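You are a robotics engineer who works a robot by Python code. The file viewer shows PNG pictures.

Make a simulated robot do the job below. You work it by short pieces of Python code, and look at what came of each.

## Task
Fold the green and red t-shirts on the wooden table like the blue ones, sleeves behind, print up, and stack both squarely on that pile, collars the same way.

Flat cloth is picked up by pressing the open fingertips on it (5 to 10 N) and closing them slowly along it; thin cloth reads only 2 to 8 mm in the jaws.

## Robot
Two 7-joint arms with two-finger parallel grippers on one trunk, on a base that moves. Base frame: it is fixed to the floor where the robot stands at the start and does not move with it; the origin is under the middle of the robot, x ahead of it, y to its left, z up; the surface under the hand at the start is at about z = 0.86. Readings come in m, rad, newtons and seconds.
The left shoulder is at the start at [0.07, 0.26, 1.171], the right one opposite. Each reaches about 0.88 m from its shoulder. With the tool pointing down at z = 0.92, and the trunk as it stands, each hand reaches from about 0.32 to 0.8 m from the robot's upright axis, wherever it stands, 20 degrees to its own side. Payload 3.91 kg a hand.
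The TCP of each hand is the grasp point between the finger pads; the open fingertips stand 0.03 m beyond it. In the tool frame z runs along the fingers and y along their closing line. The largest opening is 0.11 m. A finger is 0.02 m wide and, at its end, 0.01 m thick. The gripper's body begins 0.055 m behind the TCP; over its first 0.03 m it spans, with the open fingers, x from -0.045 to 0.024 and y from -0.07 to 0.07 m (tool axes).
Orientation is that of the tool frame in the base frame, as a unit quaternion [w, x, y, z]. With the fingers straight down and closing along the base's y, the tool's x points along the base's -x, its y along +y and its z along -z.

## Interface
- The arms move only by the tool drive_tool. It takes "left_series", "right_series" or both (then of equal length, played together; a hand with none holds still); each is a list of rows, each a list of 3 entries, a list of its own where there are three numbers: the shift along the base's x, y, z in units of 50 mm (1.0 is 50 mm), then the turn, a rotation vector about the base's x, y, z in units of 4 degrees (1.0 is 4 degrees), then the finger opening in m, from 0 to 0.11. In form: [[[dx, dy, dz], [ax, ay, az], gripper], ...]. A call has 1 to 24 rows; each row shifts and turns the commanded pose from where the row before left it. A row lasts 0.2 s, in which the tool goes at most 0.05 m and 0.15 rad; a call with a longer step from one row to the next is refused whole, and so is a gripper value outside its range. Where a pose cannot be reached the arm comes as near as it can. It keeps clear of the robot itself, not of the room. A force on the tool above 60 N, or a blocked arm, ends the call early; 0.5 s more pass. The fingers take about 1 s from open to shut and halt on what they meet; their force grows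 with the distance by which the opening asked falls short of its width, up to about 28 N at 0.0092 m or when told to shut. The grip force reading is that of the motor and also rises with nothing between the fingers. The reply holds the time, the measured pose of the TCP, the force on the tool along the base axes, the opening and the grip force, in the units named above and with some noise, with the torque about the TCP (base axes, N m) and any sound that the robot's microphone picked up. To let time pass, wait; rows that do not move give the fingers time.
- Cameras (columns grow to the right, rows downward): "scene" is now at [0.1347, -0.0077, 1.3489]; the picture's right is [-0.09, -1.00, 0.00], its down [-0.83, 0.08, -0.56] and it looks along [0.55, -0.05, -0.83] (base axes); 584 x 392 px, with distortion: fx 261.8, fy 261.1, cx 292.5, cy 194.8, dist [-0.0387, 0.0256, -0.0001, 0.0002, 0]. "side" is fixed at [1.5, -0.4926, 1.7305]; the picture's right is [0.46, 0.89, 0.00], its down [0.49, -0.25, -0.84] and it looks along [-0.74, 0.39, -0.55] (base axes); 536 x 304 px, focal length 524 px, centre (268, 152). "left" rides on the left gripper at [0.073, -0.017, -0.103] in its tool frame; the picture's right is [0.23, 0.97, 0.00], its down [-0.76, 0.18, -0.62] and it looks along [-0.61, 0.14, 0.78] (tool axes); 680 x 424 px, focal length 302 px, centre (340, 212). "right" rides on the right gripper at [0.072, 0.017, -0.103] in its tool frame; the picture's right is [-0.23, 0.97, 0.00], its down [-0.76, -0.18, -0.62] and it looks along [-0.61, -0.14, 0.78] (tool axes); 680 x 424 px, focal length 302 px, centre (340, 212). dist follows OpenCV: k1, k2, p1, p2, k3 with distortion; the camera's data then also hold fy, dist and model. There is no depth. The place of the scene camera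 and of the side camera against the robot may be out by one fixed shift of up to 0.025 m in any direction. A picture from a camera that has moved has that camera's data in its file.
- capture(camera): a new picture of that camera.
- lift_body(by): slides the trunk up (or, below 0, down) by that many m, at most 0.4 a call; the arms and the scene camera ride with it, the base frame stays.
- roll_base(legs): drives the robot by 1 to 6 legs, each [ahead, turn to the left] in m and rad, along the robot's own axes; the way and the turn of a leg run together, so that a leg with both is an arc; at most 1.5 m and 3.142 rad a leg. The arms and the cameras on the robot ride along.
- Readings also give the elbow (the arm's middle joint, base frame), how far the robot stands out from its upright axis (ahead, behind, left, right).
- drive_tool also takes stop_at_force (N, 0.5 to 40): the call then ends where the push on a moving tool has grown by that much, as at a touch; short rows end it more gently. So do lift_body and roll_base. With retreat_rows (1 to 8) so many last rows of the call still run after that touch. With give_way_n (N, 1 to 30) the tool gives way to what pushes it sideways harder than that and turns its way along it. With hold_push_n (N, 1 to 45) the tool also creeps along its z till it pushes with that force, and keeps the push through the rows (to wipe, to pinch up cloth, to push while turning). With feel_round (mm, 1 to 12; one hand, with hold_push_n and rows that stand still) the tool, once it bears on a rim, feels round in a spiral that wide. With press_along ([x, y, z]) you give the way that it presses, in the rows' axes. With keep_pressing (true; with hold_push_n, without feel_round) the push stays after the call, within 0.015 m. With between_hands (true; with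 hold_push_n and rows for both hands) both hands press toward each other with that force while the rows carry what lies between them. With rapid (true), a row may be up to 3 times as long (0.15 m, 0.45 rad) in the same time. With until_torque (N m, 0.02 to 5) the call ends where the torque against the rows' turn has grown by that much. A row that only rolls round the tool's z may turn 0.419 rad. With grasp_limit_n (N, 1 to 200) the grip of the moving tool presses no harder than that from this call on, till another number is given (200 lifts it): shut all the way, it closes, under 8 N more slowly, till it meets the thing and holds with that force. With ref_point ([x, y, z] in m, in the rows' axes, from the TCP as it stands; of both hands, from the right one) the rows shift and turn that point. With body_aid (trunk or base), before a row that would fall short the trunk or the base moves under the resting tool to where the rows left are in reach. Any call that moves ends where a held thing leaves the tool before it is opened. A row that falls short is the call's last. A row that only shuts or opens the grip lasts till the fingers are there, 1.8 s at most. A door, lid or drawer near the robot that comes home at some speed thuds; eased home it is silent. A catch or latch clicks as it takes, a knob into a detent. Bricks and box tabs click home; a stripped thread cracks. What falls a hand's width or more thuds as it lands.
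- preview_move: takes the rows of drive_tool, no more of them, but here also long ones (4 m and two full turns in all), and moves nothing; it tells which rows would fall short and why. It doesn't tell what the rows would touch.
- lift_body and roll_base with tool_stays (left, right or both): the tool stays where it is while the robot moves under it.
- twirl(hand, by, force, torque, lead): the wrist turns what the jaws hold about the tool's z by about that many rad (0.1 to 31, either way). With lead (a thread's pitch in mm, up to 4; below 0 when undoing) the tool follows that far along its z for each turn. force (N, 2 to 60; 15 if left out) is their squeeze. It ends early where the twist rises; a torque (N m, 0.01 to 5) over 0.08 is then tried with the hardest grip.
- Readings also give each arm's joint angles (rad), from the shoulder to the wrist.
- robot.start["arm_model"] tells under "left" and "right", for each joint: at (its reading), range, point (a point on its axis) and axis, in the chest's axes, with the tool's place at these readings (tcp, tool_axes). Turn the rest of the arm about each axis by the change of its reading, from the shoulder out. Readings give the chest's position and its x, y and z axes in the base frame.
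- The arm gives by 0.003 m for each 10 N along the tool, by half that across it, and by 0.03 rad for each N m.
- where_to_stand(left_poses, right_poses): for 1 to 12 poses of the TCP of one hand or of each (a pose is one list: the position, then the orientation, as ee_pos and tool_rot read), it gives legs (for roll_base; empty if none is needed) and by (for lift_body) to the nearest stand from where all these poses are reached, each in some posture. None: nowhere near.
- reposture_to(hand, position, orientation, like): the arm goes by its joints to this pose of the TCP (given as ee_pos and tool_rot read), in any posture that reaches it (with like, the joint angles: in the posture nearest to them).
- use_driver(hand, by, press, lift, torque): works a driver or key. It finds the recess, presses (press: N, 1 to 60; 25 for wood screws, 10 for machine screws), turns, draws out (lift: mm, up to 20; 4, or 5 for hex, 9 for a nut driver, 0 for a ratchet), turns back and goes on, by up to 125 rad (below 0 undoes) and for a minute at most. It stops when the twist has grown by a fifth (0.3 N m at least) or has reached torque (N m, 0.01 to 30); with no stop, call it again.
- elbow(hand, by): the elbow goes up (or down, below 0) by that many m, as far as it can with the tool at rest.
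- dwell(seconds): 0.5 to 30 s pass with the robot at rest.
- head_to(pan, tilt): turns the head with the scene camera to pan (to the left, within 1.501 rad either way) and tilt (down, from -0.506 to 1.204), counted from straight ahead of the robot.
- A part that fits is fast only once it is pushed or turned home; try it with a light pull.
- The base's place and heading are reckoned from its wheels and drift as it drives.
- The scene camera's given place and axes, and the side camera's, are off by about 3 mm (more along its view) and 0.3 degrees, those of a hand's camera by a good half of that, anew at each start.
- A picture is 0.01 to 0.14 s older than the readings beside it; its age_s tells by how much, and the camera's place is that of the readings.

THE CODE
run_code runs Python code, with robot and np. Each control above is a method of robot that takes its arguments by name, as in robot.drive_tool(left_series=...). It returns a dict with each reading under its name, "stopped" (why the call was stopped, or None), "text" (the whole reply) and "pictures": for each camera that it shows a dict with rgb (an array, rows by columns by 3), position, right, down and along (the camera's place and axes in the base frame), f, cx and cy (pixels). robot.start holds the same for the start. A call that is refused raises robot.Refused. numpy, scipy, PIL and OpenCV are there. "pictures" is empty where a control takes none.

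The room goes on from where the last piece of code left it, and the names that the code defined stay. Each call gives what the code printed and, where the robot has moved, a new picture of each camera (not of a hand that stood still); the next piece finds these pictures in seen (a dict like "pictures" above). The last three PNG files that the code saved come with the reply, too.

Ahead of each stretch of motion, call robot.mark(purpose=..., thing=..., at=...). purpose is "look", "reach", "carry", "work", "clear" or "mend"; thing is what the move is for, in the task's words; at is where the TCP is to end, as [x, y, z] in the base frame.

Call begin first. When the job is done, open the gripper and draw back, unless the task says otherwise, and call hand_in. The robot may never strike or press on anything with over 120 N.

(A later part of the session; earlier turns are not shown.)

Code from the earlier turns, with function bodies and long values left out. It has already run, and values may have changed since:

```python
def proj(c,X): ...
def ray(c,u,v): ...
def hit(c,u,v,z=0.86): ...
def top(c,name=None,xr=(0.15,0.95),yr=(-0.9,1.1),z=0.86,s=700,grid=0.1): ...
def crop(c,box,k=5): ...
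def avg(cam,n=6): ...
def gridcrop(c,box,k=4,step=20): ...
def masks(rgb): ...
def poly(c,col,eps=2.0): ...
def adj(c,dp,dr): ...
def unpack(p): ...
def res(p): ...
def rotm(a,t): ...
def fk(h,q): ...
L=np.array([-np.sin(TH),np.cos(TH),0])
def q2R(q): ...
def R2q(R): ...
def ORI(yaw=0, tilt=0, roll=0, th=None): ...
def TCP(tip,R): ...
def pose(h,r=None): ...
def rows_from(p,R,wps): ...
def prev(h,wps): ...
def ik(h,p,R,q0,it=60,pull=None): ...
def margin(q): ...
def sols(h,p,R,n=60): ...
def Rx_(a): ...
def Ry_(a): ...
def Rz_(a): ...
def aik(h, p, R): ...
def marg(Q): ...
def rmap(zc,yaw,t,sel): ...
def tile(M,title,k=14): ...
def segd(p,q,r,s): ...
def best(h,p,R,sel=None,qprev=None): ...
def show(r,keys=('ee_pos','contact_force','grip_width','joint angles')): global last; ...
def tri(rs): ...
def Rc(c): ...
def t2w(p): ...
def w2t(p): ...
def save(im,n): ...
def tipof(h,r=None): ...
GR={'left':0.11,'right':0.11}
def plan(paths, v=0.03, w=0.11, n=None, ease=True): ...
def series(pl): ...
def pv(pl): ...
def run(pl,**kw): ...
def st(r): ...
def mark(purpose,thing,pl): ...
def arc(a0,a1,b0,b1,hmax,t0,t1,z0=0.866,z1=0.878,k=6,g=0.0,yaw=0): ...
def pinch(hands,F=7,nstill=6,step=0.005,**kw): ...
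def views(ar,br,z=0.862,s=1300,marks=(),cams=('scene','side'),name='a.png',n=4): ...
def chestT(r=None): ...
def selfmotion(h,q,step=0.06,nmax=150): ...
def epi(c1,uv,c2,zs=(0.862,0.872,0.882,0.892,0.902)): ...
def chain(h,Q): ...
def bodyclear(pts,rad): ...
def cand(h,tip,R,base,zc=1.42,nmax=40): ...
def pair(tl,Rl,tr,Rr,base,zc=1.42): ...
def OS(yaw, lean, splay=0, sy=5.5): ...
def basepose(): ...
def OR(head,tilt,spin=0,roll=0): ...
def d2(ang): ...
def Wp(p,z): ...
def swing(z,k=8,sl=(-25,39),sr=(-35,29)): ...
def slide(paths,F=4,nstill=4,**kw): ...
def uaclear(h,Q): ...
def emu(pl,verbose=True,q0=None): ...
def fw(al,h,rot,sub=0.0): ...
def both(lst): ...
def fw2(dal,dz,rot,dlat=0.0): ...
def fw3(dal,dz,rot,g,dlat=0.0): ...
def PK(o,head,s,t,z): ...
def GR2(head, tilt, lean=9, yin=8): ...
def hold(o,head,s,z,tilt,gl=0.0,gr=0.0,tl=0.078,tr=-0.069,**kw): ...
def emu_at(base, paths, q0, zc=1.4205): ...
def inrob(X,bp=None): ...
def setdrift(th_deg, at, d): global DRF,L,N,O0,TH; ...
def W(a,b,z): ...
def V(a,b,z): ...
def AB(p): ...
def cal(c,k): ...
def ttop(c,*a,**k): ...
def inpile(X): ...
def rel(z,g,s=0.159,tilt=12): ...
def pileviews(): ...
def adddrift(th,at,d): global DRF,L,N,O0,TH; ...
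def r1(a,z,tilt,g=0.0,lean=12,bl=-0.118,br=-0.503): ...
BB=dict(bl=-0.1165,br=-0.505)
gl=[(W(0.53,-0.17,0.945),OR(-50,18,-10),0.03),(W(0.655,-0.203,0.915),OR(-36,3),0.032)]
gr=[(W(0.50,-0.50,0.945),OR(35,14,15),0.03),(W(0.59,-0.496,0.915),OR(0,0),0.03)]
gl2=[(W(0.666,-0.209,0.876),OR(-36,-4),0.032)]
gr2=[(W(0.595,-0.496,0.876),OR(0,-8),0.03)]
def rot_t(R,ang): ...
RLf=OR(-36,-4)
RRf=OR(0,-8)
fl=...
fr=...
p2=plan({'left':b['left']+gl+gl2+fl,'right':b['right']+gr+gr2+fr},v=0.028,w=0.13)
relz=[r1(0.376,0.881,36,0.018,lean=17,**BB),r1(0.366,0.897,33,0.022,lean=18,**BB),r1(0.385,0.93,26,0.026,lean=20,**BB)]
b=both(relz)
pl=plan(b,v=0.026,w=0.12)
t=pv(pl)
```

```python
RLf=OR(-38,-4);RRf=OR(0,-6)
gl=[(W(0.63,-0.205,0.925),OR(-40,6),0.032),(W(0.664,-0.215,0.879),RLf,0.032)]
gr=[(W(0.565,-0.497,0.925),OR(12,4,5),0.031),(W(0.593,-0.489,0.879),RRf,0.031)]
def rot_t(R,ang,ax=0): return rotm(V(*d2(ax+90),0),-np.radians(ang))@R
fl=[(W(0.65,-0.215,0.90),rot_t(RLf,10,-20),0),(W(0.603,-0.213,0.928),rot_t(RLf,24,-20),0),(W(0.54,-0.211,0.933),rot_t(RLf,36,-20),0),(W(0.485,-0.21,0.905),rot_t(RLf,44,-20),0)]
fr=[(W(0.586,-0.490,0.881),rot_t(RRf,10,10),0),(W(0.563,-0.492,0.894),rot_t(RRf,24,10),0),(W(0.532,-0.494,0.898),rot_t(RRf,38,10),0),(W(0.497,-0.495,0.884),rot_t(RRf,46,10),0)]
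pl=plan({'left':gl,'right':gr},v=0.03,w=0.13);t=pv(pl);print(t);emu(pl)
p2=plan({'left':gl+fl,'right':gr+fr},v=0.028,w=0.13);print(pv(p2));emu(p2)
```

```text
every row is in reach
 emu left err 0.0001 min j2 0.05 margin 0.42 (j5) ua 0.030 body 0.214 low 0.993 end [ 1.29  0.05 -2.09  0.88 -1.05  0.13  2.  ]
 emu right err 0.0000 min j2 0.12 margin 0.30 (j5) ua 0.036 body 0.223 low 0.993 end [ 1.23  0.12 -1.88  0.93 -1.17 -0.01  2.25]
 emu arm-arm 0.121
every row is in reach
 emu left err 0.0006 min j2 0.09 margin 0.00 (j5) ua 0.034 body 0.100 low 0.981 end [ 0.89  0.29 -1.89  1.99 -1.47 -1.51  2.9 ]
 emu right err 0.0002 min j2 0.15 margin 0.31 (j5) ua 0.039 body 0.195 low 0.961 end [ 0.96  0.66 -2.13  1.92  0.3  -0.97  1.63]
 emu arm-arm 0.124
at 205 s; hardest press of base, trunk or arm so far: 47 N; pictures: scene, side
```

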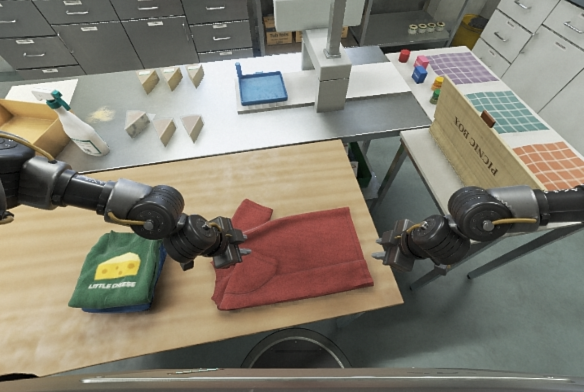

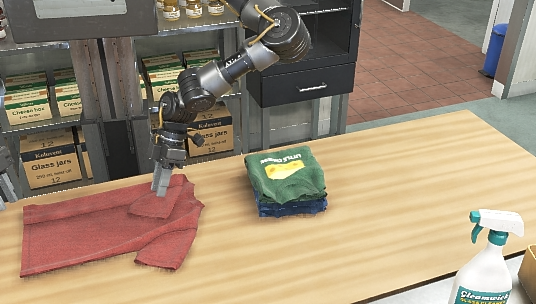

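```python
mark('reach','red t-shirt, far sleeve and hem corner',pl)
r=run(pl)
a=[avg('left',2)['rgb'],avg('right',2)['rgb']];save(np.hstack(a),'a.png')
r=pinch(['left','right'],F=7.5,nstill=5,step=0.008)
```

```text
stopped None t 207.7 zc 1.4213
  left tip ab [ 0.6639 -0.2139] z 0.8787 F [-0.1, -0.1, 0.1] w 0.0328 0.1 q [1.28, 0.06, -2.06, 0.87, -1.06, 0.11, 1.98]
  right tip ab [ 0.593  -0.4881] z 0.8799 F [0.2, -0.1, 0.0] w 0.0297 0.1 q [1.22, 0.12, -1.86, 0.92, -1.18, -0.02, 2.23]
stopped None t 215.7 zc 1.4213
  left tip ab [ 0.6638 -0.2144] z 0.8629 F [-0.1, 0.7, 6.9] w 0.0037 19.6 q [1.24, 0.03, -2.08, 0.79, -1.04, 0.12, 1.95]
  right tip ab [ 0.5929 -0.4875] z 0.8631 F [0.1, -0.9, 6.8] w 0.0 8.3 q [1.19, 0.09, -1.88, 0.84, -1.16, -0.01, 2.19]
at 216 s; hardest press of base, trunk or arm so far: 47 N; pictures: scene, right, left, side, a.png
```

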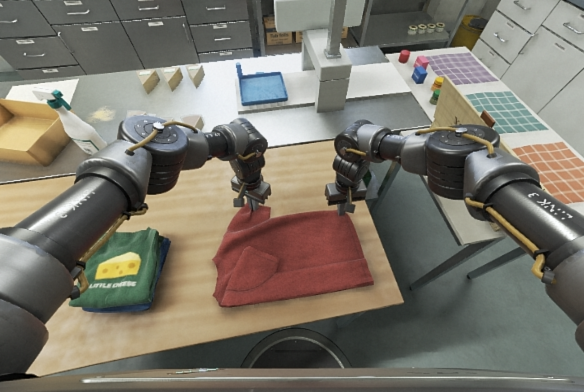

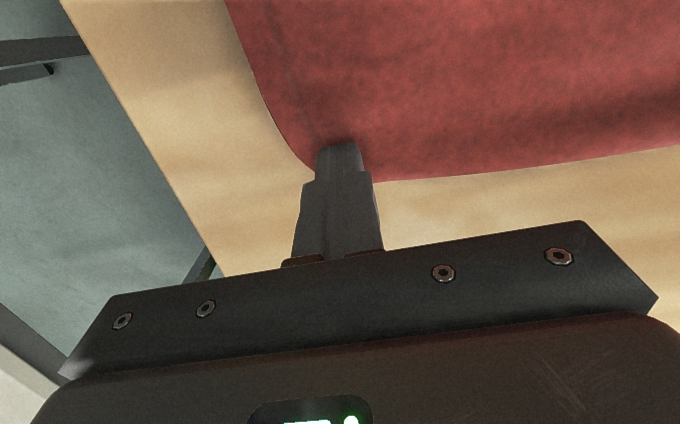

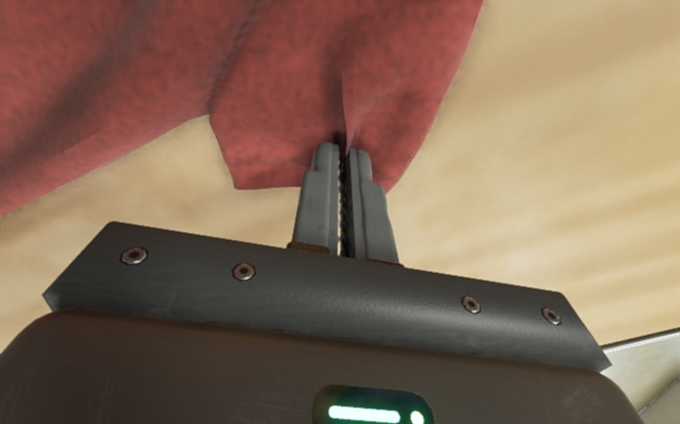

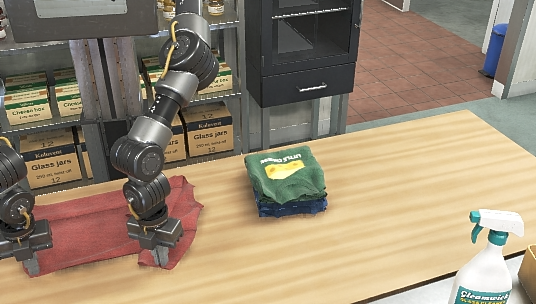

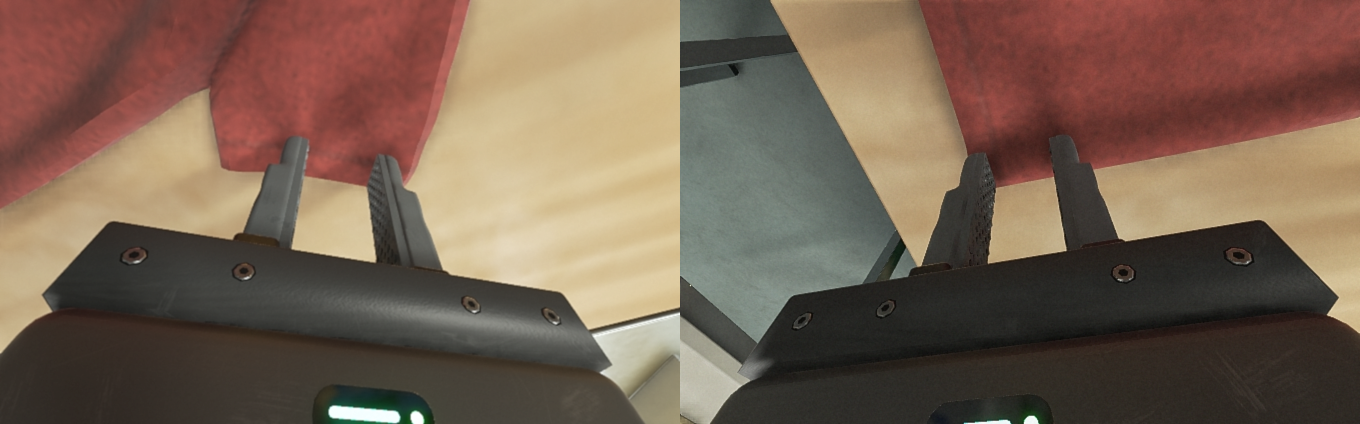

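```python
pl=plan({'right':[(W(0.593,-0.488,0.874),RRf,0.0),(W(0.594,-0.484,0.880),RRf,0.038)]},v=0.02);t=pv(pl);print(t)
mark('mend','red t-shirt, hem corner missed',pl)
r=run(pl)
save(np.hstack([ttop(cal(avg(k,3),k),(0.54,0.66),(-0.55,-0.42),z=0.865,s=3800,grid=0.01) for k in ['right','side','scene']]),'a.png')
```

```text
every row is in reach
stopped None t 217.5 zc 1.4213
  left tip ab [ 0.664  -0.2146] z 0.8629 F [-1.0, 1.2, 7.8] w 0.0037 20.1 q [1.24, 0.03, -2.07, 0.79, -1.04, 0.12, 1.95]
  right tip ab [ 0.5942 -0.4853] z 0.8766 F [0.0, -0.2, -0.3] w 0.0381 0.0 q [1.21, 0.11, -1.85, 0.9, -1.18, -0.03, 2.22]
at 217 s; hardest press of base, trunk or arm so far: 47 N; pictures: scene, right, side, a.png
```

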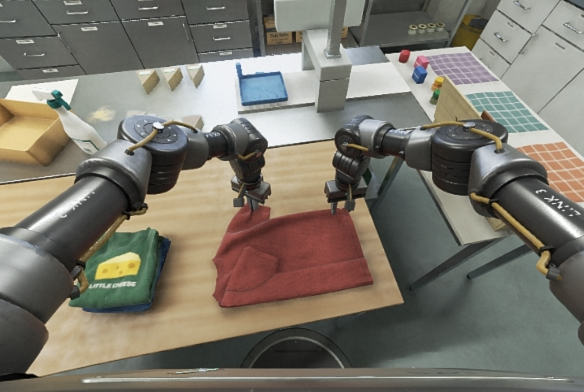

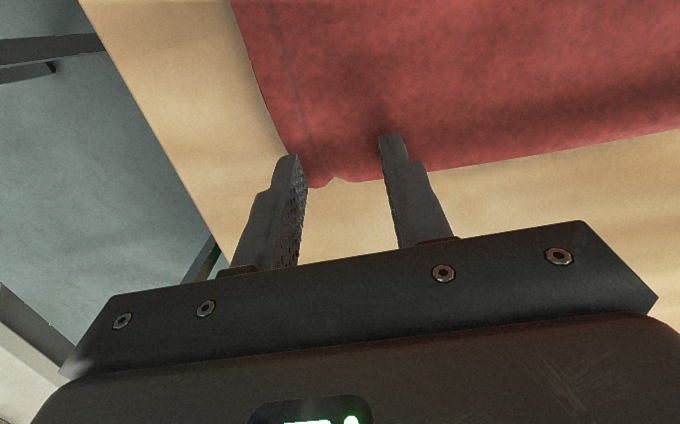

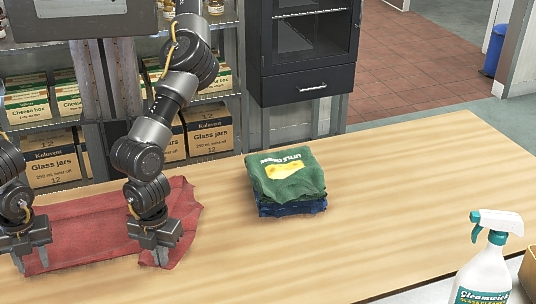

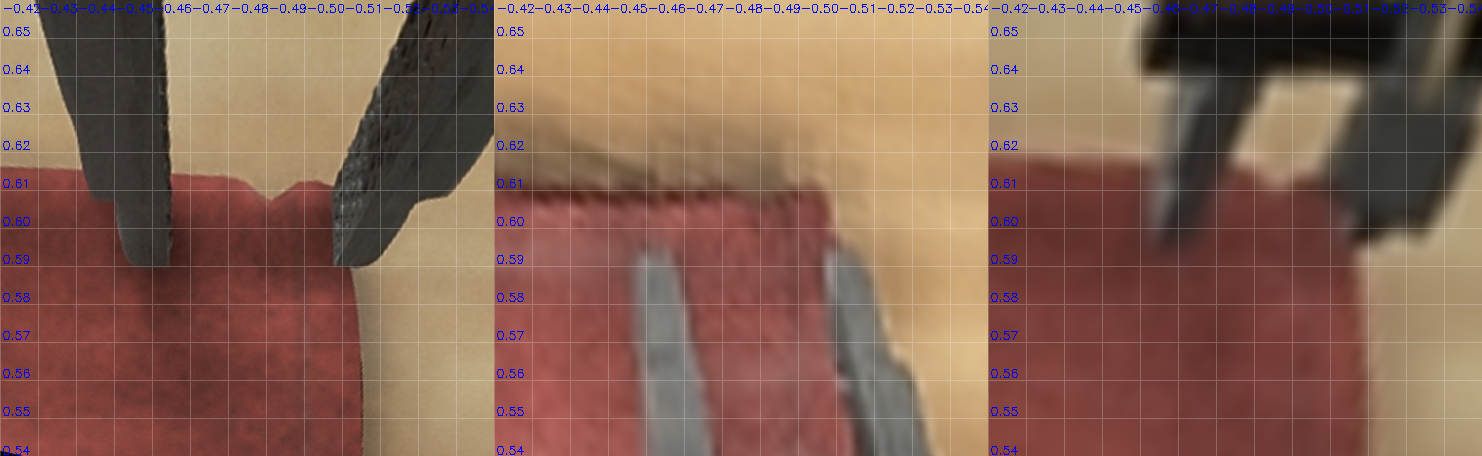

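```python
pl=plan({'right':[(W(0.595,-0.476,0.872),RRf,0.038)]},v=0.02)
mark('mend','red t-shirt, hem corner',pl)
r=run(pl)
r=pinch(['right'],F=7.5,nstill=4,step=0.009)
```

```text
stopped None t 218.3 zc 1.4213
  left tip ab [ 0.664  -0.2146] z 0.8629 F [-1.1, 1.1, 7.4] w 0.0037 20.4 q [1.24, 0.03, -2.07, 0.79, -1.04, 0.12, 1.95]
  right tip ab [ 0.5951 -0.4758] z 0.8720 F [0.2, -0.2, -0.3] w 0.0381 0.1 q [1.2, 0.08, -1.86, 0.84, -1.18, -0.01, 2.21]
stopped None t 222.0 zc 1.4213
  left tip ab [ 0.6638 -0.2146] z 0.8629 F [-0.3, 0.3, 6.9] w 0.0037 19.8 q [1.24, 0.03, -2.08, 0.79, -1.04, 0.12, 1.95]
  right tip ab [ 0.5951 -0.4755] z 0.8631 F [-0.2, -0.7, 7.1] w 0.0033 27.2 q [1.18, 0.06, -1.87, 0.79, -1.17, -0.0, 2.18]
at 222 s; hardest press of base, trunk or arm so far: 47 N; pictures: scene, right, side
```

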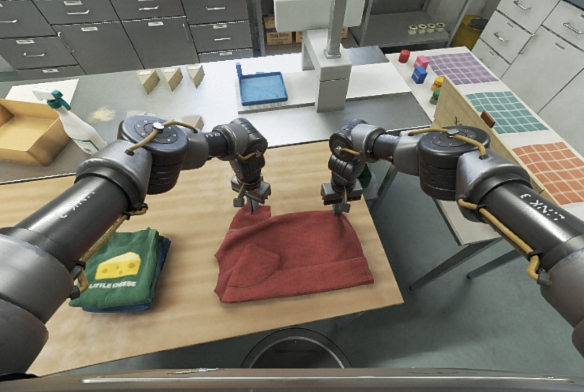

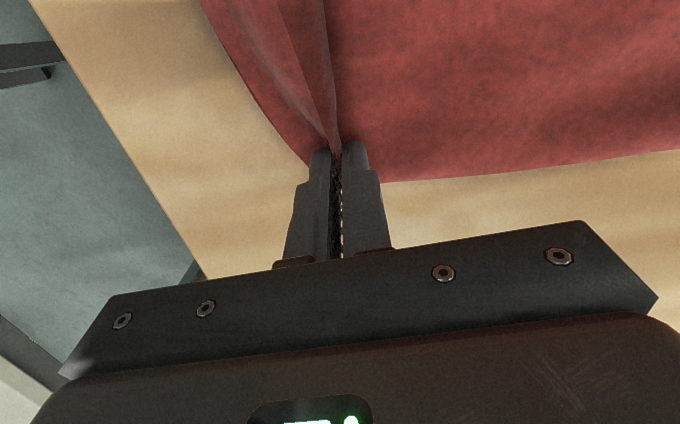

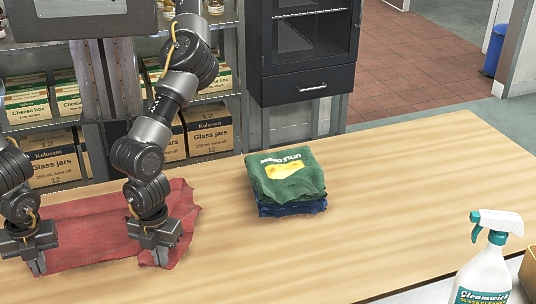

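```python
print(GR)
print(tipof('left'),tipof('right'))
print(fl); print(fr)
```

```text
{'left': 0.0, 'right': 0.0}
(array([ 0.6457511 , -0.28563039,  0.86286633]), array([[-0.71219891,  0.70031432, -0.04829664],
       [ 0.69882575,  0.71383354,  0.04565362],
       [ 0.06644765, -0.00123648, -0.99778915]])) (array([ 0.54842112, -0.53723255,  0.86308199]), array([[-9.87455663e-01,  1.13954725e-01, -1.09296086e-01],
       [ 1.13294918e-01,  9.93485902e-01,  1.22484235e-02],
       [ 1.09979886e-01, -2.87915929e-04, -9.93933771e-01]]))
[(array([ 0.63197173, -0.28450298,  0.9       ]), array([[-0.71067176,  0.69545828,  0.10622351],
       [ 0.69693615,  0.71656009, -0.0286641 ],
       [-0.09605022,  0.05366024, -0.99392904]]), 0), (array([ 0.58548758, -0.27727641,  0.928     ]), array([[-0.66467701,  0.67573357,  0.31872968],
       [ 0.67410416,  0.72635152, -0.13415308],
       [-0.32216153,  0.12568853, -0.93830397]]), 0), (array([ 0.52310314, -0.26826633,  0.933     ]), array([[-0.58716122,  0.64680112,  0.48671348],
       [ 0.63562499,  0.74071371, -0.21754096],
       [-0.50122108,  0.18163563, -0.84604132]]), 0), (array([ 0.46855737, -0.26114177,  0.905     ]), array([[-0.51763139,  0.62197936,  0.58753674],
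       [ 0.60111008,  0.75303534, -0.26759007],
       [-0.60887143,  0.21466124, -0.76367279]]), 0)]
[(array([ 0.53771663, -0.55065515,  0.881     ]), array([[-0.99158919,  0.10883603,  0.07003991],
       [ 0.11065286,  0.99360227,  0.0225936 ],
       [-0.06713282,  0.03015369, -0.99728829]]), 0), (array([ 0.51463703, -0.5500789 ,  0.894     ]), array([[-0.94624801,  0.09648588,  0.30871537],
       [ 0.11350549,  0.99282527,  0.03760979],
       [-0.3028716 ,  0.07062908, -0.95041061]]), 0), (array([ 0.48360729, -0.5486109 ,  0.898     ]), array([[-0.84533582,  0.07473003,  0.52898278],
       [ 0.11985434,  0.9914565 ,  0.05146784],
       [-0.52061722,  0.10690849, -0.84707041]]), 0), (array([ 0.44871394, -0.54570325,  0.884     ]), array([[-0.76490166,  0.05855154,  0.64148045],
       [ 0.12491483,  0.99043864,  0.05854559],
       [-0.63191909,  0.12491205, -0.76490212]]), 0)]
at 222 s; hardest press of base, trunk or arm so far: 47 N; pictures: none, as the robot has not moved
```

```python
views((0.28,0.75),(-0.62,0.08),s=1300)
for k in ['scene','side','left','right']:
    pass
a=avg('scene',3); b=avg('side',3)
save(a['rgb'],'b.png')
l=avg('left',2); r=avg('right',2)
save(np.hstack([l['rgb'],r['rgb']]),'c.png')
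print(AB(tipof('left')[0]),AB(tipof('right')[0]))
```

```text
[ 0.66381916 -0.21458441] [ 0.59514157 -0.47546783]
at 222 s; hardest press of base, trunk or arm so far: 47 N; pictures: a.png, b.png, c.png
```

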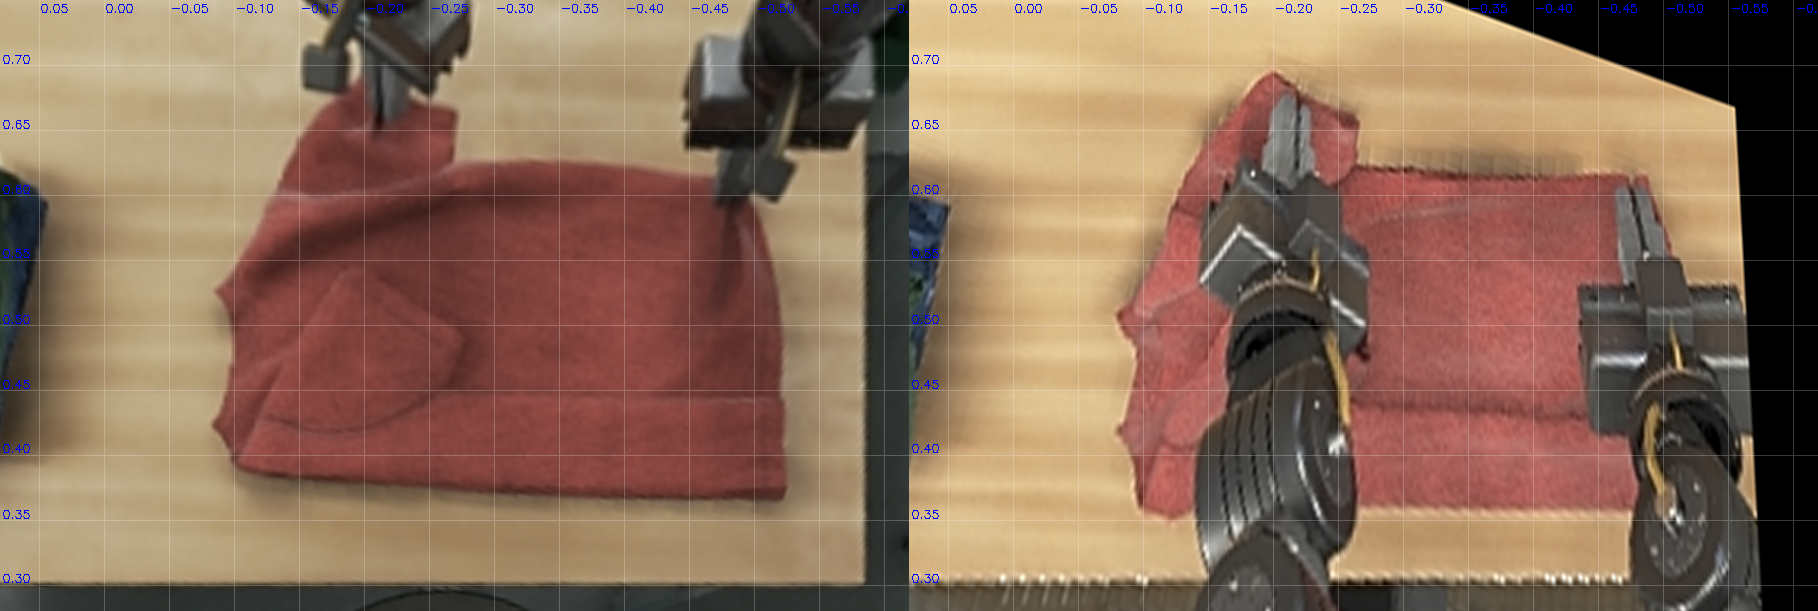

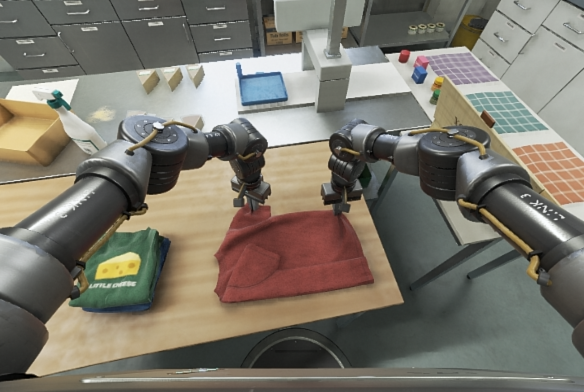

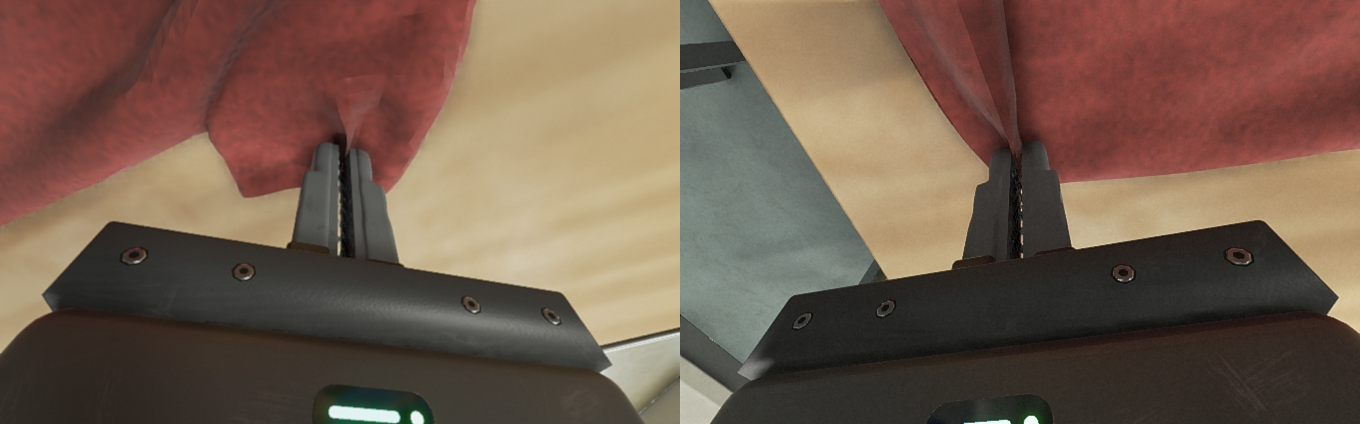

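```python
fl=[(W(0.650,-0.2146,0.900),rot_t(RLf,10,-35),0),(W(0.603,-0.2146,0.928),rot_t(RLf,24,-35),0),(W(0.54,-0.2146,0.935),rot_t(RLf,36,-35),0),(W(0.48,-0.2146,0.918),rot_t(RLf,44,-35),0)]
fr=[(W(0.586,-0.477,0.881),rot_t(RRf,10),0),(W(0.566,-0.479,0.894),rot_t(RRf,24),0),(W(0.54,-0.481,0.899),rot_t(RRf,38),0),(W(0.512,-0.483,0.893),rot_t(RRf,48),0)]
pl=plan({'left':fl,'right':fr},v=0.025,w=0.1)
print(len(pl['left']),pv(pl)[:300]); emu(pl)
# candidates for the last step
fl2=fl+[(W(0.43,-0.2146,0.897),rot_t(RLf,48,-35),0)]
fr2=fr+[(W(0.494,-0.484,0.883),rot_t(RRf,54),0)]
pl2=plan({'left':fl2,'right':fr2},v=0.025,w=0.1)
print(len(pl2['left']),pv(pl2)[:300]); emu(pl2);
```

```text
11 every row is in reach
 emu left err 0.0002 min j2 0.12 margin 0.00 (j3) ua 0.036 body 0.119 low 0.991 end [ 1.11  0.38 -2.57  2.1   0.84 -1.23  1.23]
 emu right err 0.0002 min j2 0.14 margin 0.15 (j3) ua 0.037 body 0.179 low 0.966 end [ 1.17  0.43 -2.41  1.91  0.22 -1.21  1.98]
 emu arm-arm 0.112
14 every row is in reach
 emu left err 0.0002 min j2 0.11 margin 0.00 (j3) ua 0.036 body 0.064 low 0.966 end [ 0.67  0.42 -2.33  2.04  1.47 -1.06  0.37]
 emu right err 0.0005 min j2 0.13 margin 0.00 (j3) ua 0.037 body 0.151 low 0.944 end [ 1.    0.39 -2.57  1.84  1.09 -1.21  1.29]
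 emu arm-arm 0.112
at 222 s; hardest press of base, trunk or arm so far: 47 N; pictures: scene, side
```

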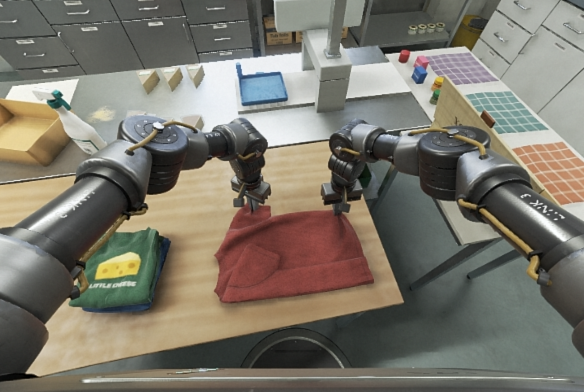

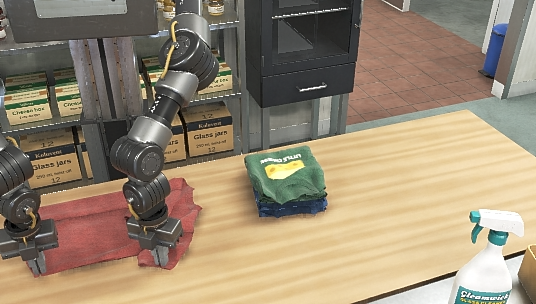

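```python
mark('work','red t-shirt',pl)
r=run(pl)
views((0.28,0.75),(-0.62,0.08),s=1300)
l=avg('left',2); r_=avg('right',2)
save(np.hstack([l['rgb'],r_['rgb']]),'c.png')
print(AB(tipof('left')[0]),AB(tipof('right')[0]))
```

```text
stopped None t 225.6 zc 1.4219
  left tip ab [ 0.4803 -0.2142] z 0.9141 F [2.0, -1.2, -1.8] w 0.0035 19.8 q [1.02, 0.44, -2.45, 2.09, 0.83, -1.21, 1.12]
  right tip ab [ 0.5114 -0.4828] z 0.8901 F [0.2, 0.3, -0.3] w 0.0033 27.9 q [1.14, 0.44, -2.41, 1.9, 0.29, -1.2, 1.9]
[ 0.48027468 -0.21422972] [ 0.51142951 -0.48281657]
at 226 s; hardest press of base, trunk or arm so far: 47 N; pictures: scene, right, left, side, a.png, c.png
```

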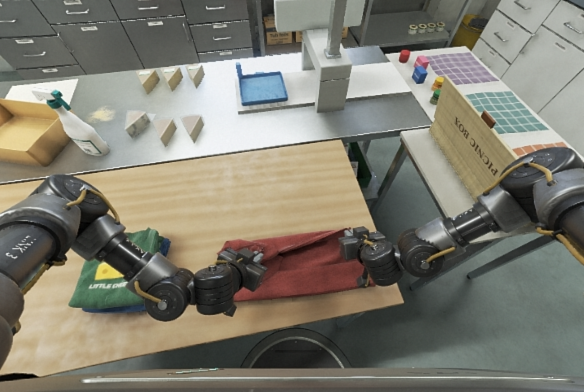

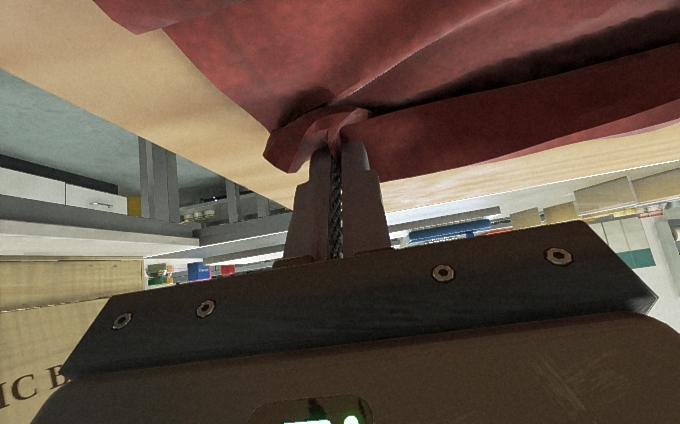

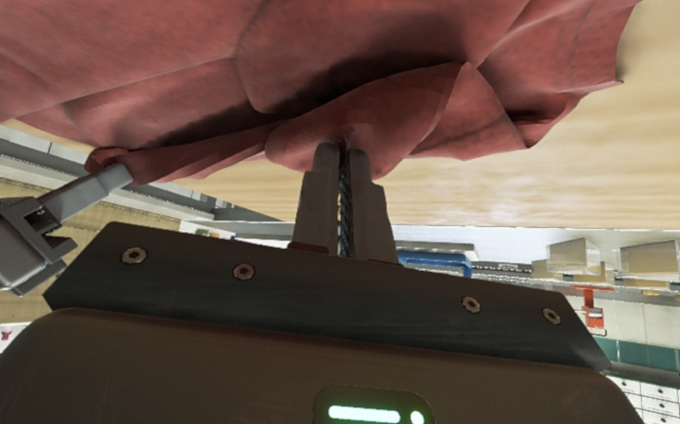

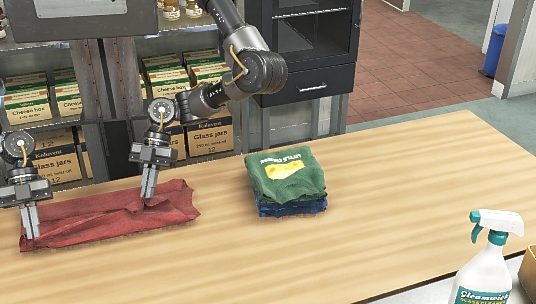

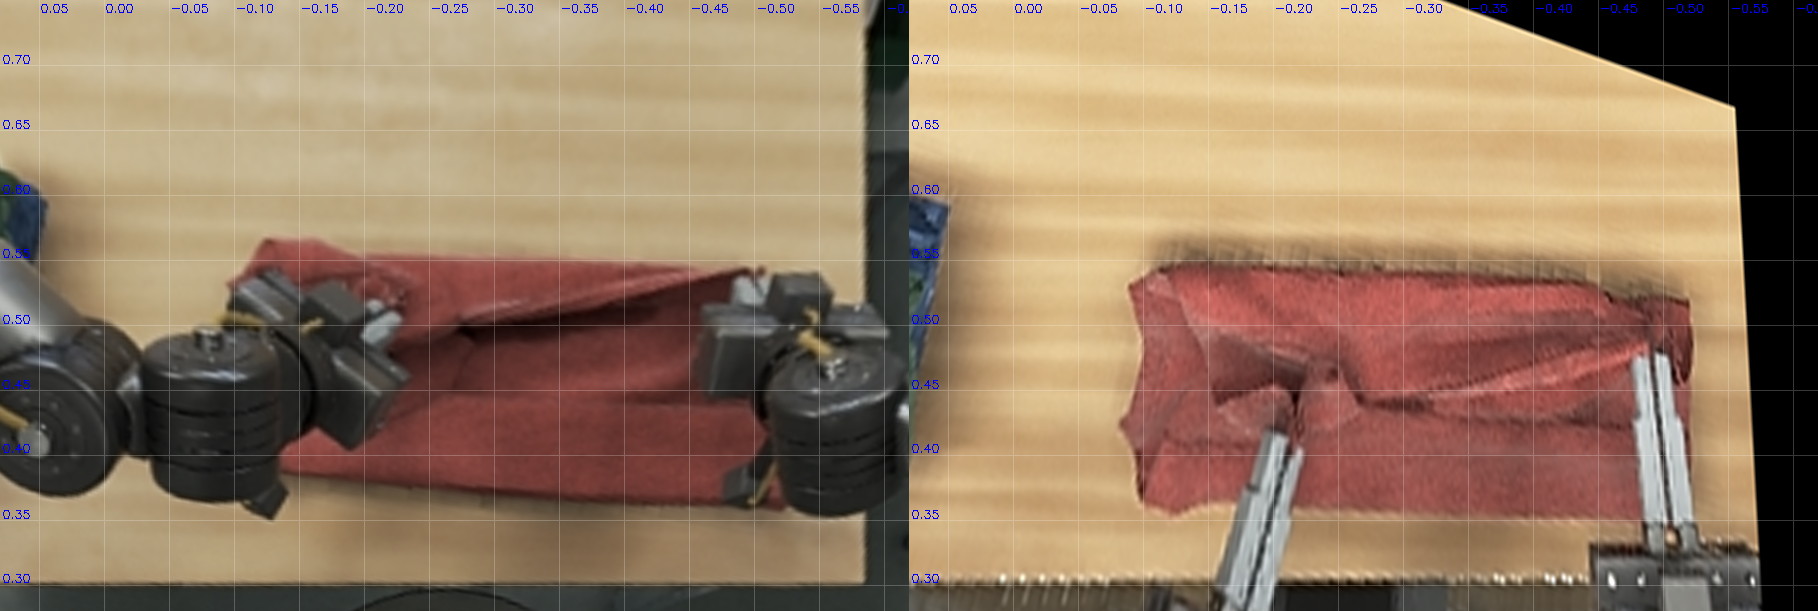

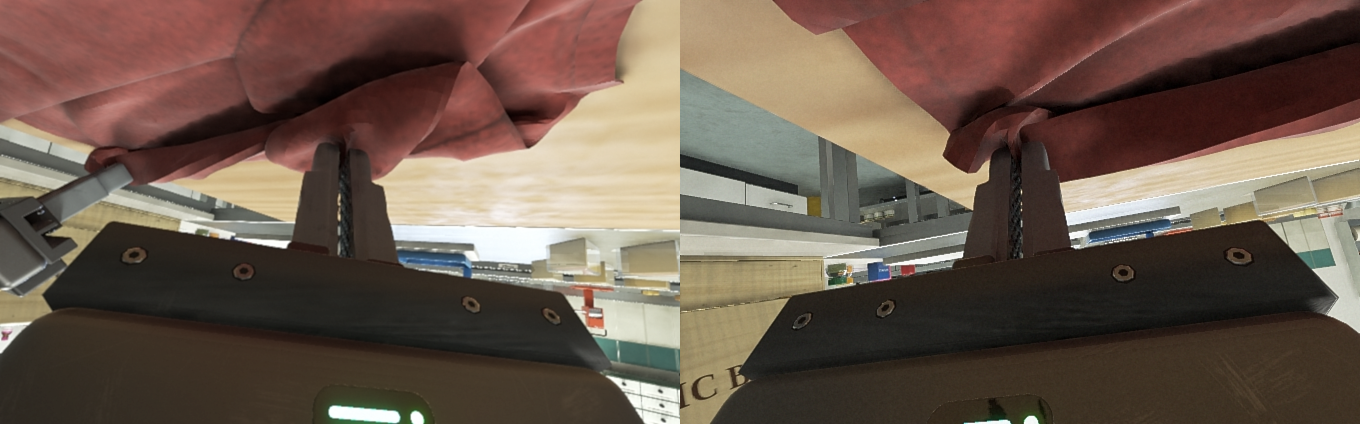

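```python
b=avg('side',6); a=avg('scene',6)
import cv2
def zoom(im,x0,y0,x1,y1,k):
    return cv2.resize(np.asarray(im)[y0:y1,x0:x1].astype(np.uint8),None,fx=k,fy=k,interpolation=cv2.INTER_CUBIC)
save(zoom(b['rgb'],0,165,220,270,7),'a.png')
save(zoom(a['rgb'],200,210,400,320,7),'b.png')
rr=avg('right',4)
im=np.clip((np.asarray(rr['rgb'],float)/255)**0.6*255,0,255)
save(zoom(im,180,0,680,220,3),'c.png')
```

```text
at 226 s; hardest press of base, trunk or arm so far: 47 N; pictures: a.png, b.png, c.png
```

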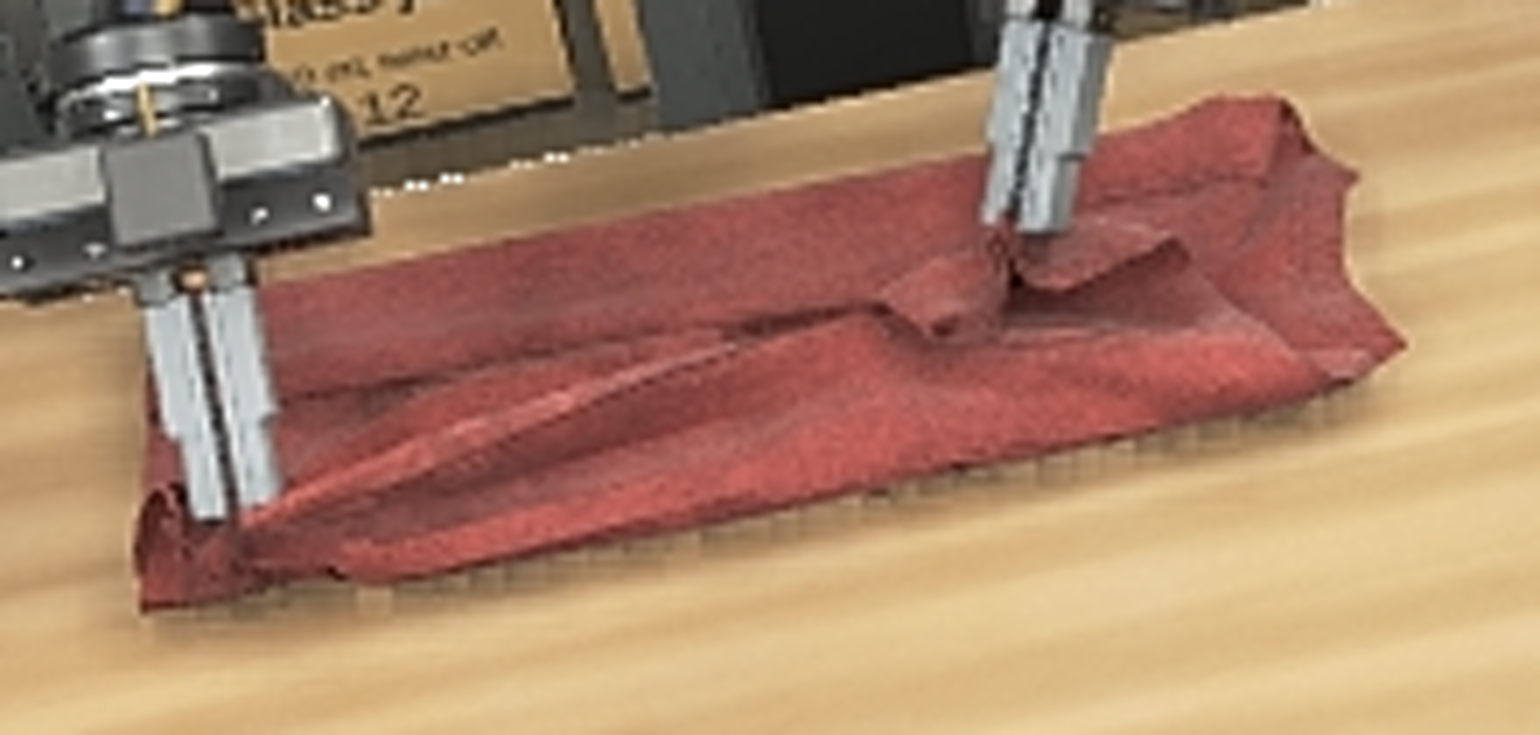

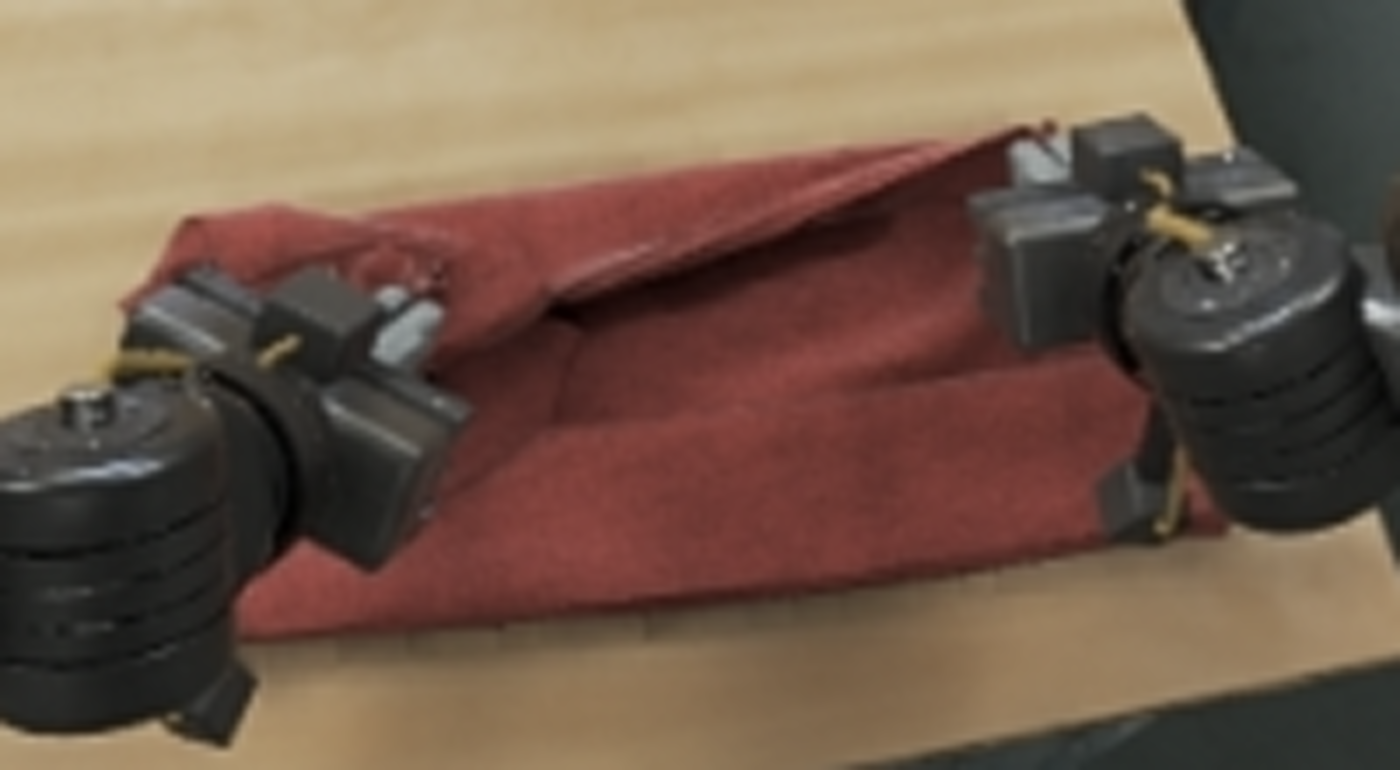

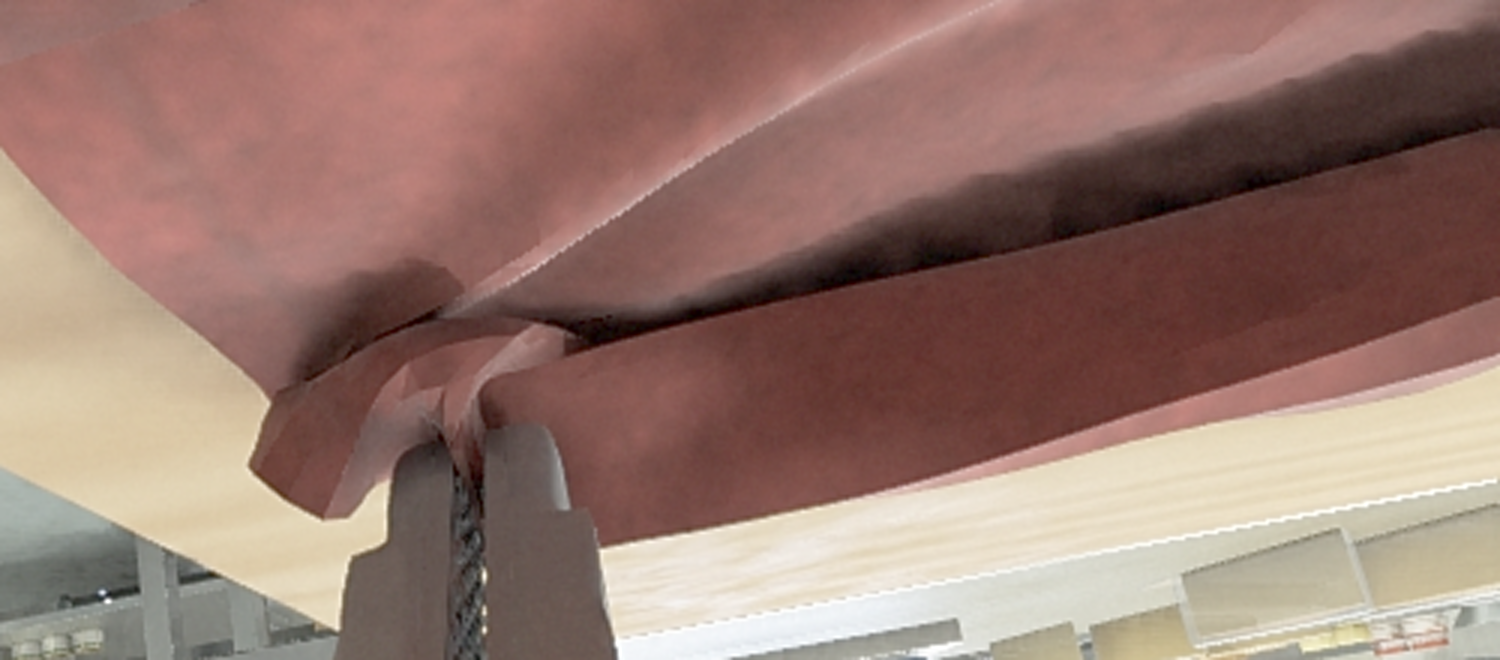

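```python
ca=cal(a,'scene');cb=cal(b,'side')
def px(x,y,x0,y0,k): return (x/k+x0-0.5,y/k+y0-0.5)
X,e=tri([ray(ca,*px(122,303,200,210,7)),ray(cb,*px(1405,345,0,165,7))]);print('far collar',AB(X),X[2],e)
X,e=tri([ray(ca,*px(185,220,200,210,7)),ray(cb,*px(1315,385,0,165,7))]);print('far shoulder fold',AB(X),X[2],e)
for z in (0.865,0.875,0.885):
    print(z,'near collar',AB(hit(cb,*px(1358,178,0,165,7),z)),'near sh',AB(hit(cb,*px(1275,97,0,165,7),z)),'far edge mid',AB(hit(cb,*px(850,495,0,165,7),z)),'far hem',AB(hit(cb,*px(142,610,0,165,7),z)),'far edge',AB(hit(cb,*px(380,582,0,165,7),z)))
    print('   scene near edge',AB(hit(ca,*px(250,642,200,210,7),z)),AB(hit(ca,*px(700,598,200,210,7),z)),AB(hit(ca,*px(1225,530,200,210,7),z)),'far',AB(hit(ca,*px(600,178,200,210,7),z)),AB(hit(ca,*px(900,143,200,210,7),z)))
```

```text
far collar [ 0.53208    -0.09252105] 0.8632810519542395 0.0031048129756468357
far shoulder fold [ 0.55836705 -0.12708585] 0.8776157508971035 0.0006307692438140371
0.865 near collar [ 0.42984884 -0.08273454] near sh [ 0.36665152 -0.10160698] far edge mid [ 0.54527294 -0.28973961] far hem [ 0.52127208 -0.51870605] far edge [ 0.53454925 -0.4437543 ]
   scene near edge [ 0.38553699 -0.14028993] [ 0.3711152  -0.31246062] [ 0.35871518 -0.521132  ] far [ 0.55206103 -0.30358124] [ 0.54494849 -0.43672868]
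0.875 near collar [ 0.44283823 -0.08500485] near sh [ 0.38036717 -0.10366041] far edge mid [ 0.55693588 -0.28963102] far hem [ 0.53321084 -0.51596617] far edge [ 0.54633542 -0.44187577]
   scene near edge [ 0.38335081 -0.14197524] [ 0.36912434 -0.31181417] [ 0.35689226 -0.51765946] far [ 0.54761957 -0.30305505] [ 0.54060336 -0.43439923]
0.885 near collar [ 0.45582763 -0.08727516] near sh [ 0.39408283 -0.10571384] far edge mid [ 0.56859882 -0.28952243] far hem [ 0.54514959 -0.5132263 ] far edge [ 0.5581216  -0.43999724]
   scene near edge [ 0.38116463 -0.14366055] [ 0.36713349 -0.31116773] [ 0.35506934 -0.51418691] far [ 0.54317811 -0.30252886] [ 0.53625823 -0.43206979]
at 226 s; hardest press of base, trunk or arm so far: 47 N; pictures: none, as the robot has not moved
```

```python
R1=rot_t(RLf,48,-35);R2=rot_t(RRf,54)
pL=W(0.474,-0.2146,0.898);pR=W(0.507,-0.484,0.886)
pl=plan({'left':[(pL,R1,0)],'right':[(pR,R2,0)]},v=0.012,w=0.05)
print(len(pl['left']),pv(pl)[:200]); emu(pl)
mark('work','red t-shirt',pl)
r=run(pl)
if not r['stopped']:
    pl=plan({'left':[(pL,R1,0.024),(pL-0.012*R1[:,2],R1,0.026),(pL-0.03*R1[:,2]+[0,0,0.022],rot_t(RLf,38,-35),0.026)],
             'right':[(pR,R2,0.02),(pR-0.012*R2[:,2],R2,0.022),(pR-0.022*R2[:,2]+[0,0,0.03],rot_t(RRf,42),0.022)]},v=0.02,w=0.08)
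    print(len(pl['left']),pv(pl)[:200]); emu(pl)
    mark('clear','red t-shirt',pl)
    r=run(pl)
b=avg('side',6); a=avg('scene',6)
save(zoom(b['rgb'],0,165,220,270,7),'a.png')
save(zoom(a['rgb'],200,210,400,320,7),'b.png')
l=avg('left',2); r_=avg('right',2)
save(np.clip((np.hstack([l['rgb'],r_['rgb']])/255.)**0.7*255,0,255).astype(np.uint8),'c.png')
```

```text
3 every row is in reach
 emu left err 0.0000 min j2 0.37 margin 0.01 (j3) ua 0.058 body 0.104 low 0.968 end [ 0.94  0.37 -2.56  2.    1.22 -1.13  0.86]
 emu right err 0.0002 min j2 0.38 margin 0.00 (j3) ua 0.059 body 0.161 low 0.947 end [ 1.05  0.38 -2.57  1.84  0.96 -1.21  1.42]
 emu arm-arm 0.162
stopped None t 227.3 zc 1.4212
  left tip ab [ 0.4729 -0.2146] z 0.8980 F [2.5, -1.3, -2.0] w 0.0035 18.9 q [0.88, 0.43, -2.46, 2.01, 1.17, -1.1, 0.8]
  right tip ab [ 0.5074 -0.4836] z 0.8860 F [0.3, 0.5, -0.2] w 0.0033 28.1 q [1.05, 0.38, -2.57, 1.84, 0.96, -1.22, 1.42]
6 every row is in reach
 emu left err 0.0002 min j2 0.43 margin 0.11 (j3) ua 0.062 body 0.100 low 0.968 end [ 0.67  0.68 -1.71  2.24 -0.03 -1.32  1.29]
 emu right err 0.0002 min j2 0.38 margin 0.00 (j3) ua 0.059 body 0.155 low 0.947 end [ 0.73  0.67 -1.54  2.07 -0.46 -1.27  1.86]
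 emu arm-arm 0.164
stopped None t 230.2 zc 1.4215
  left tip ab [ 0.4571 -0.2021] z 0.9418 F [1.7, -1.2, -1.5] w 0.0246 0.0 q [0.34, 0.65, -1.43, 2.24, 0.38, -1.32, 0.64]
  right tip ab [ 0.4909 -0.4846] z 0.9307 F [0.2, 0.1, -0.1] w 0.0202 0.1 q [0.63, 0.68, -1.42, 2.07, -0.4, -1.28, 1.71]
at 230 s; hardest press of base, trunk or arm so far: 47 N; pictures: scene, right, left, side, a.png, b.png, c.png
```

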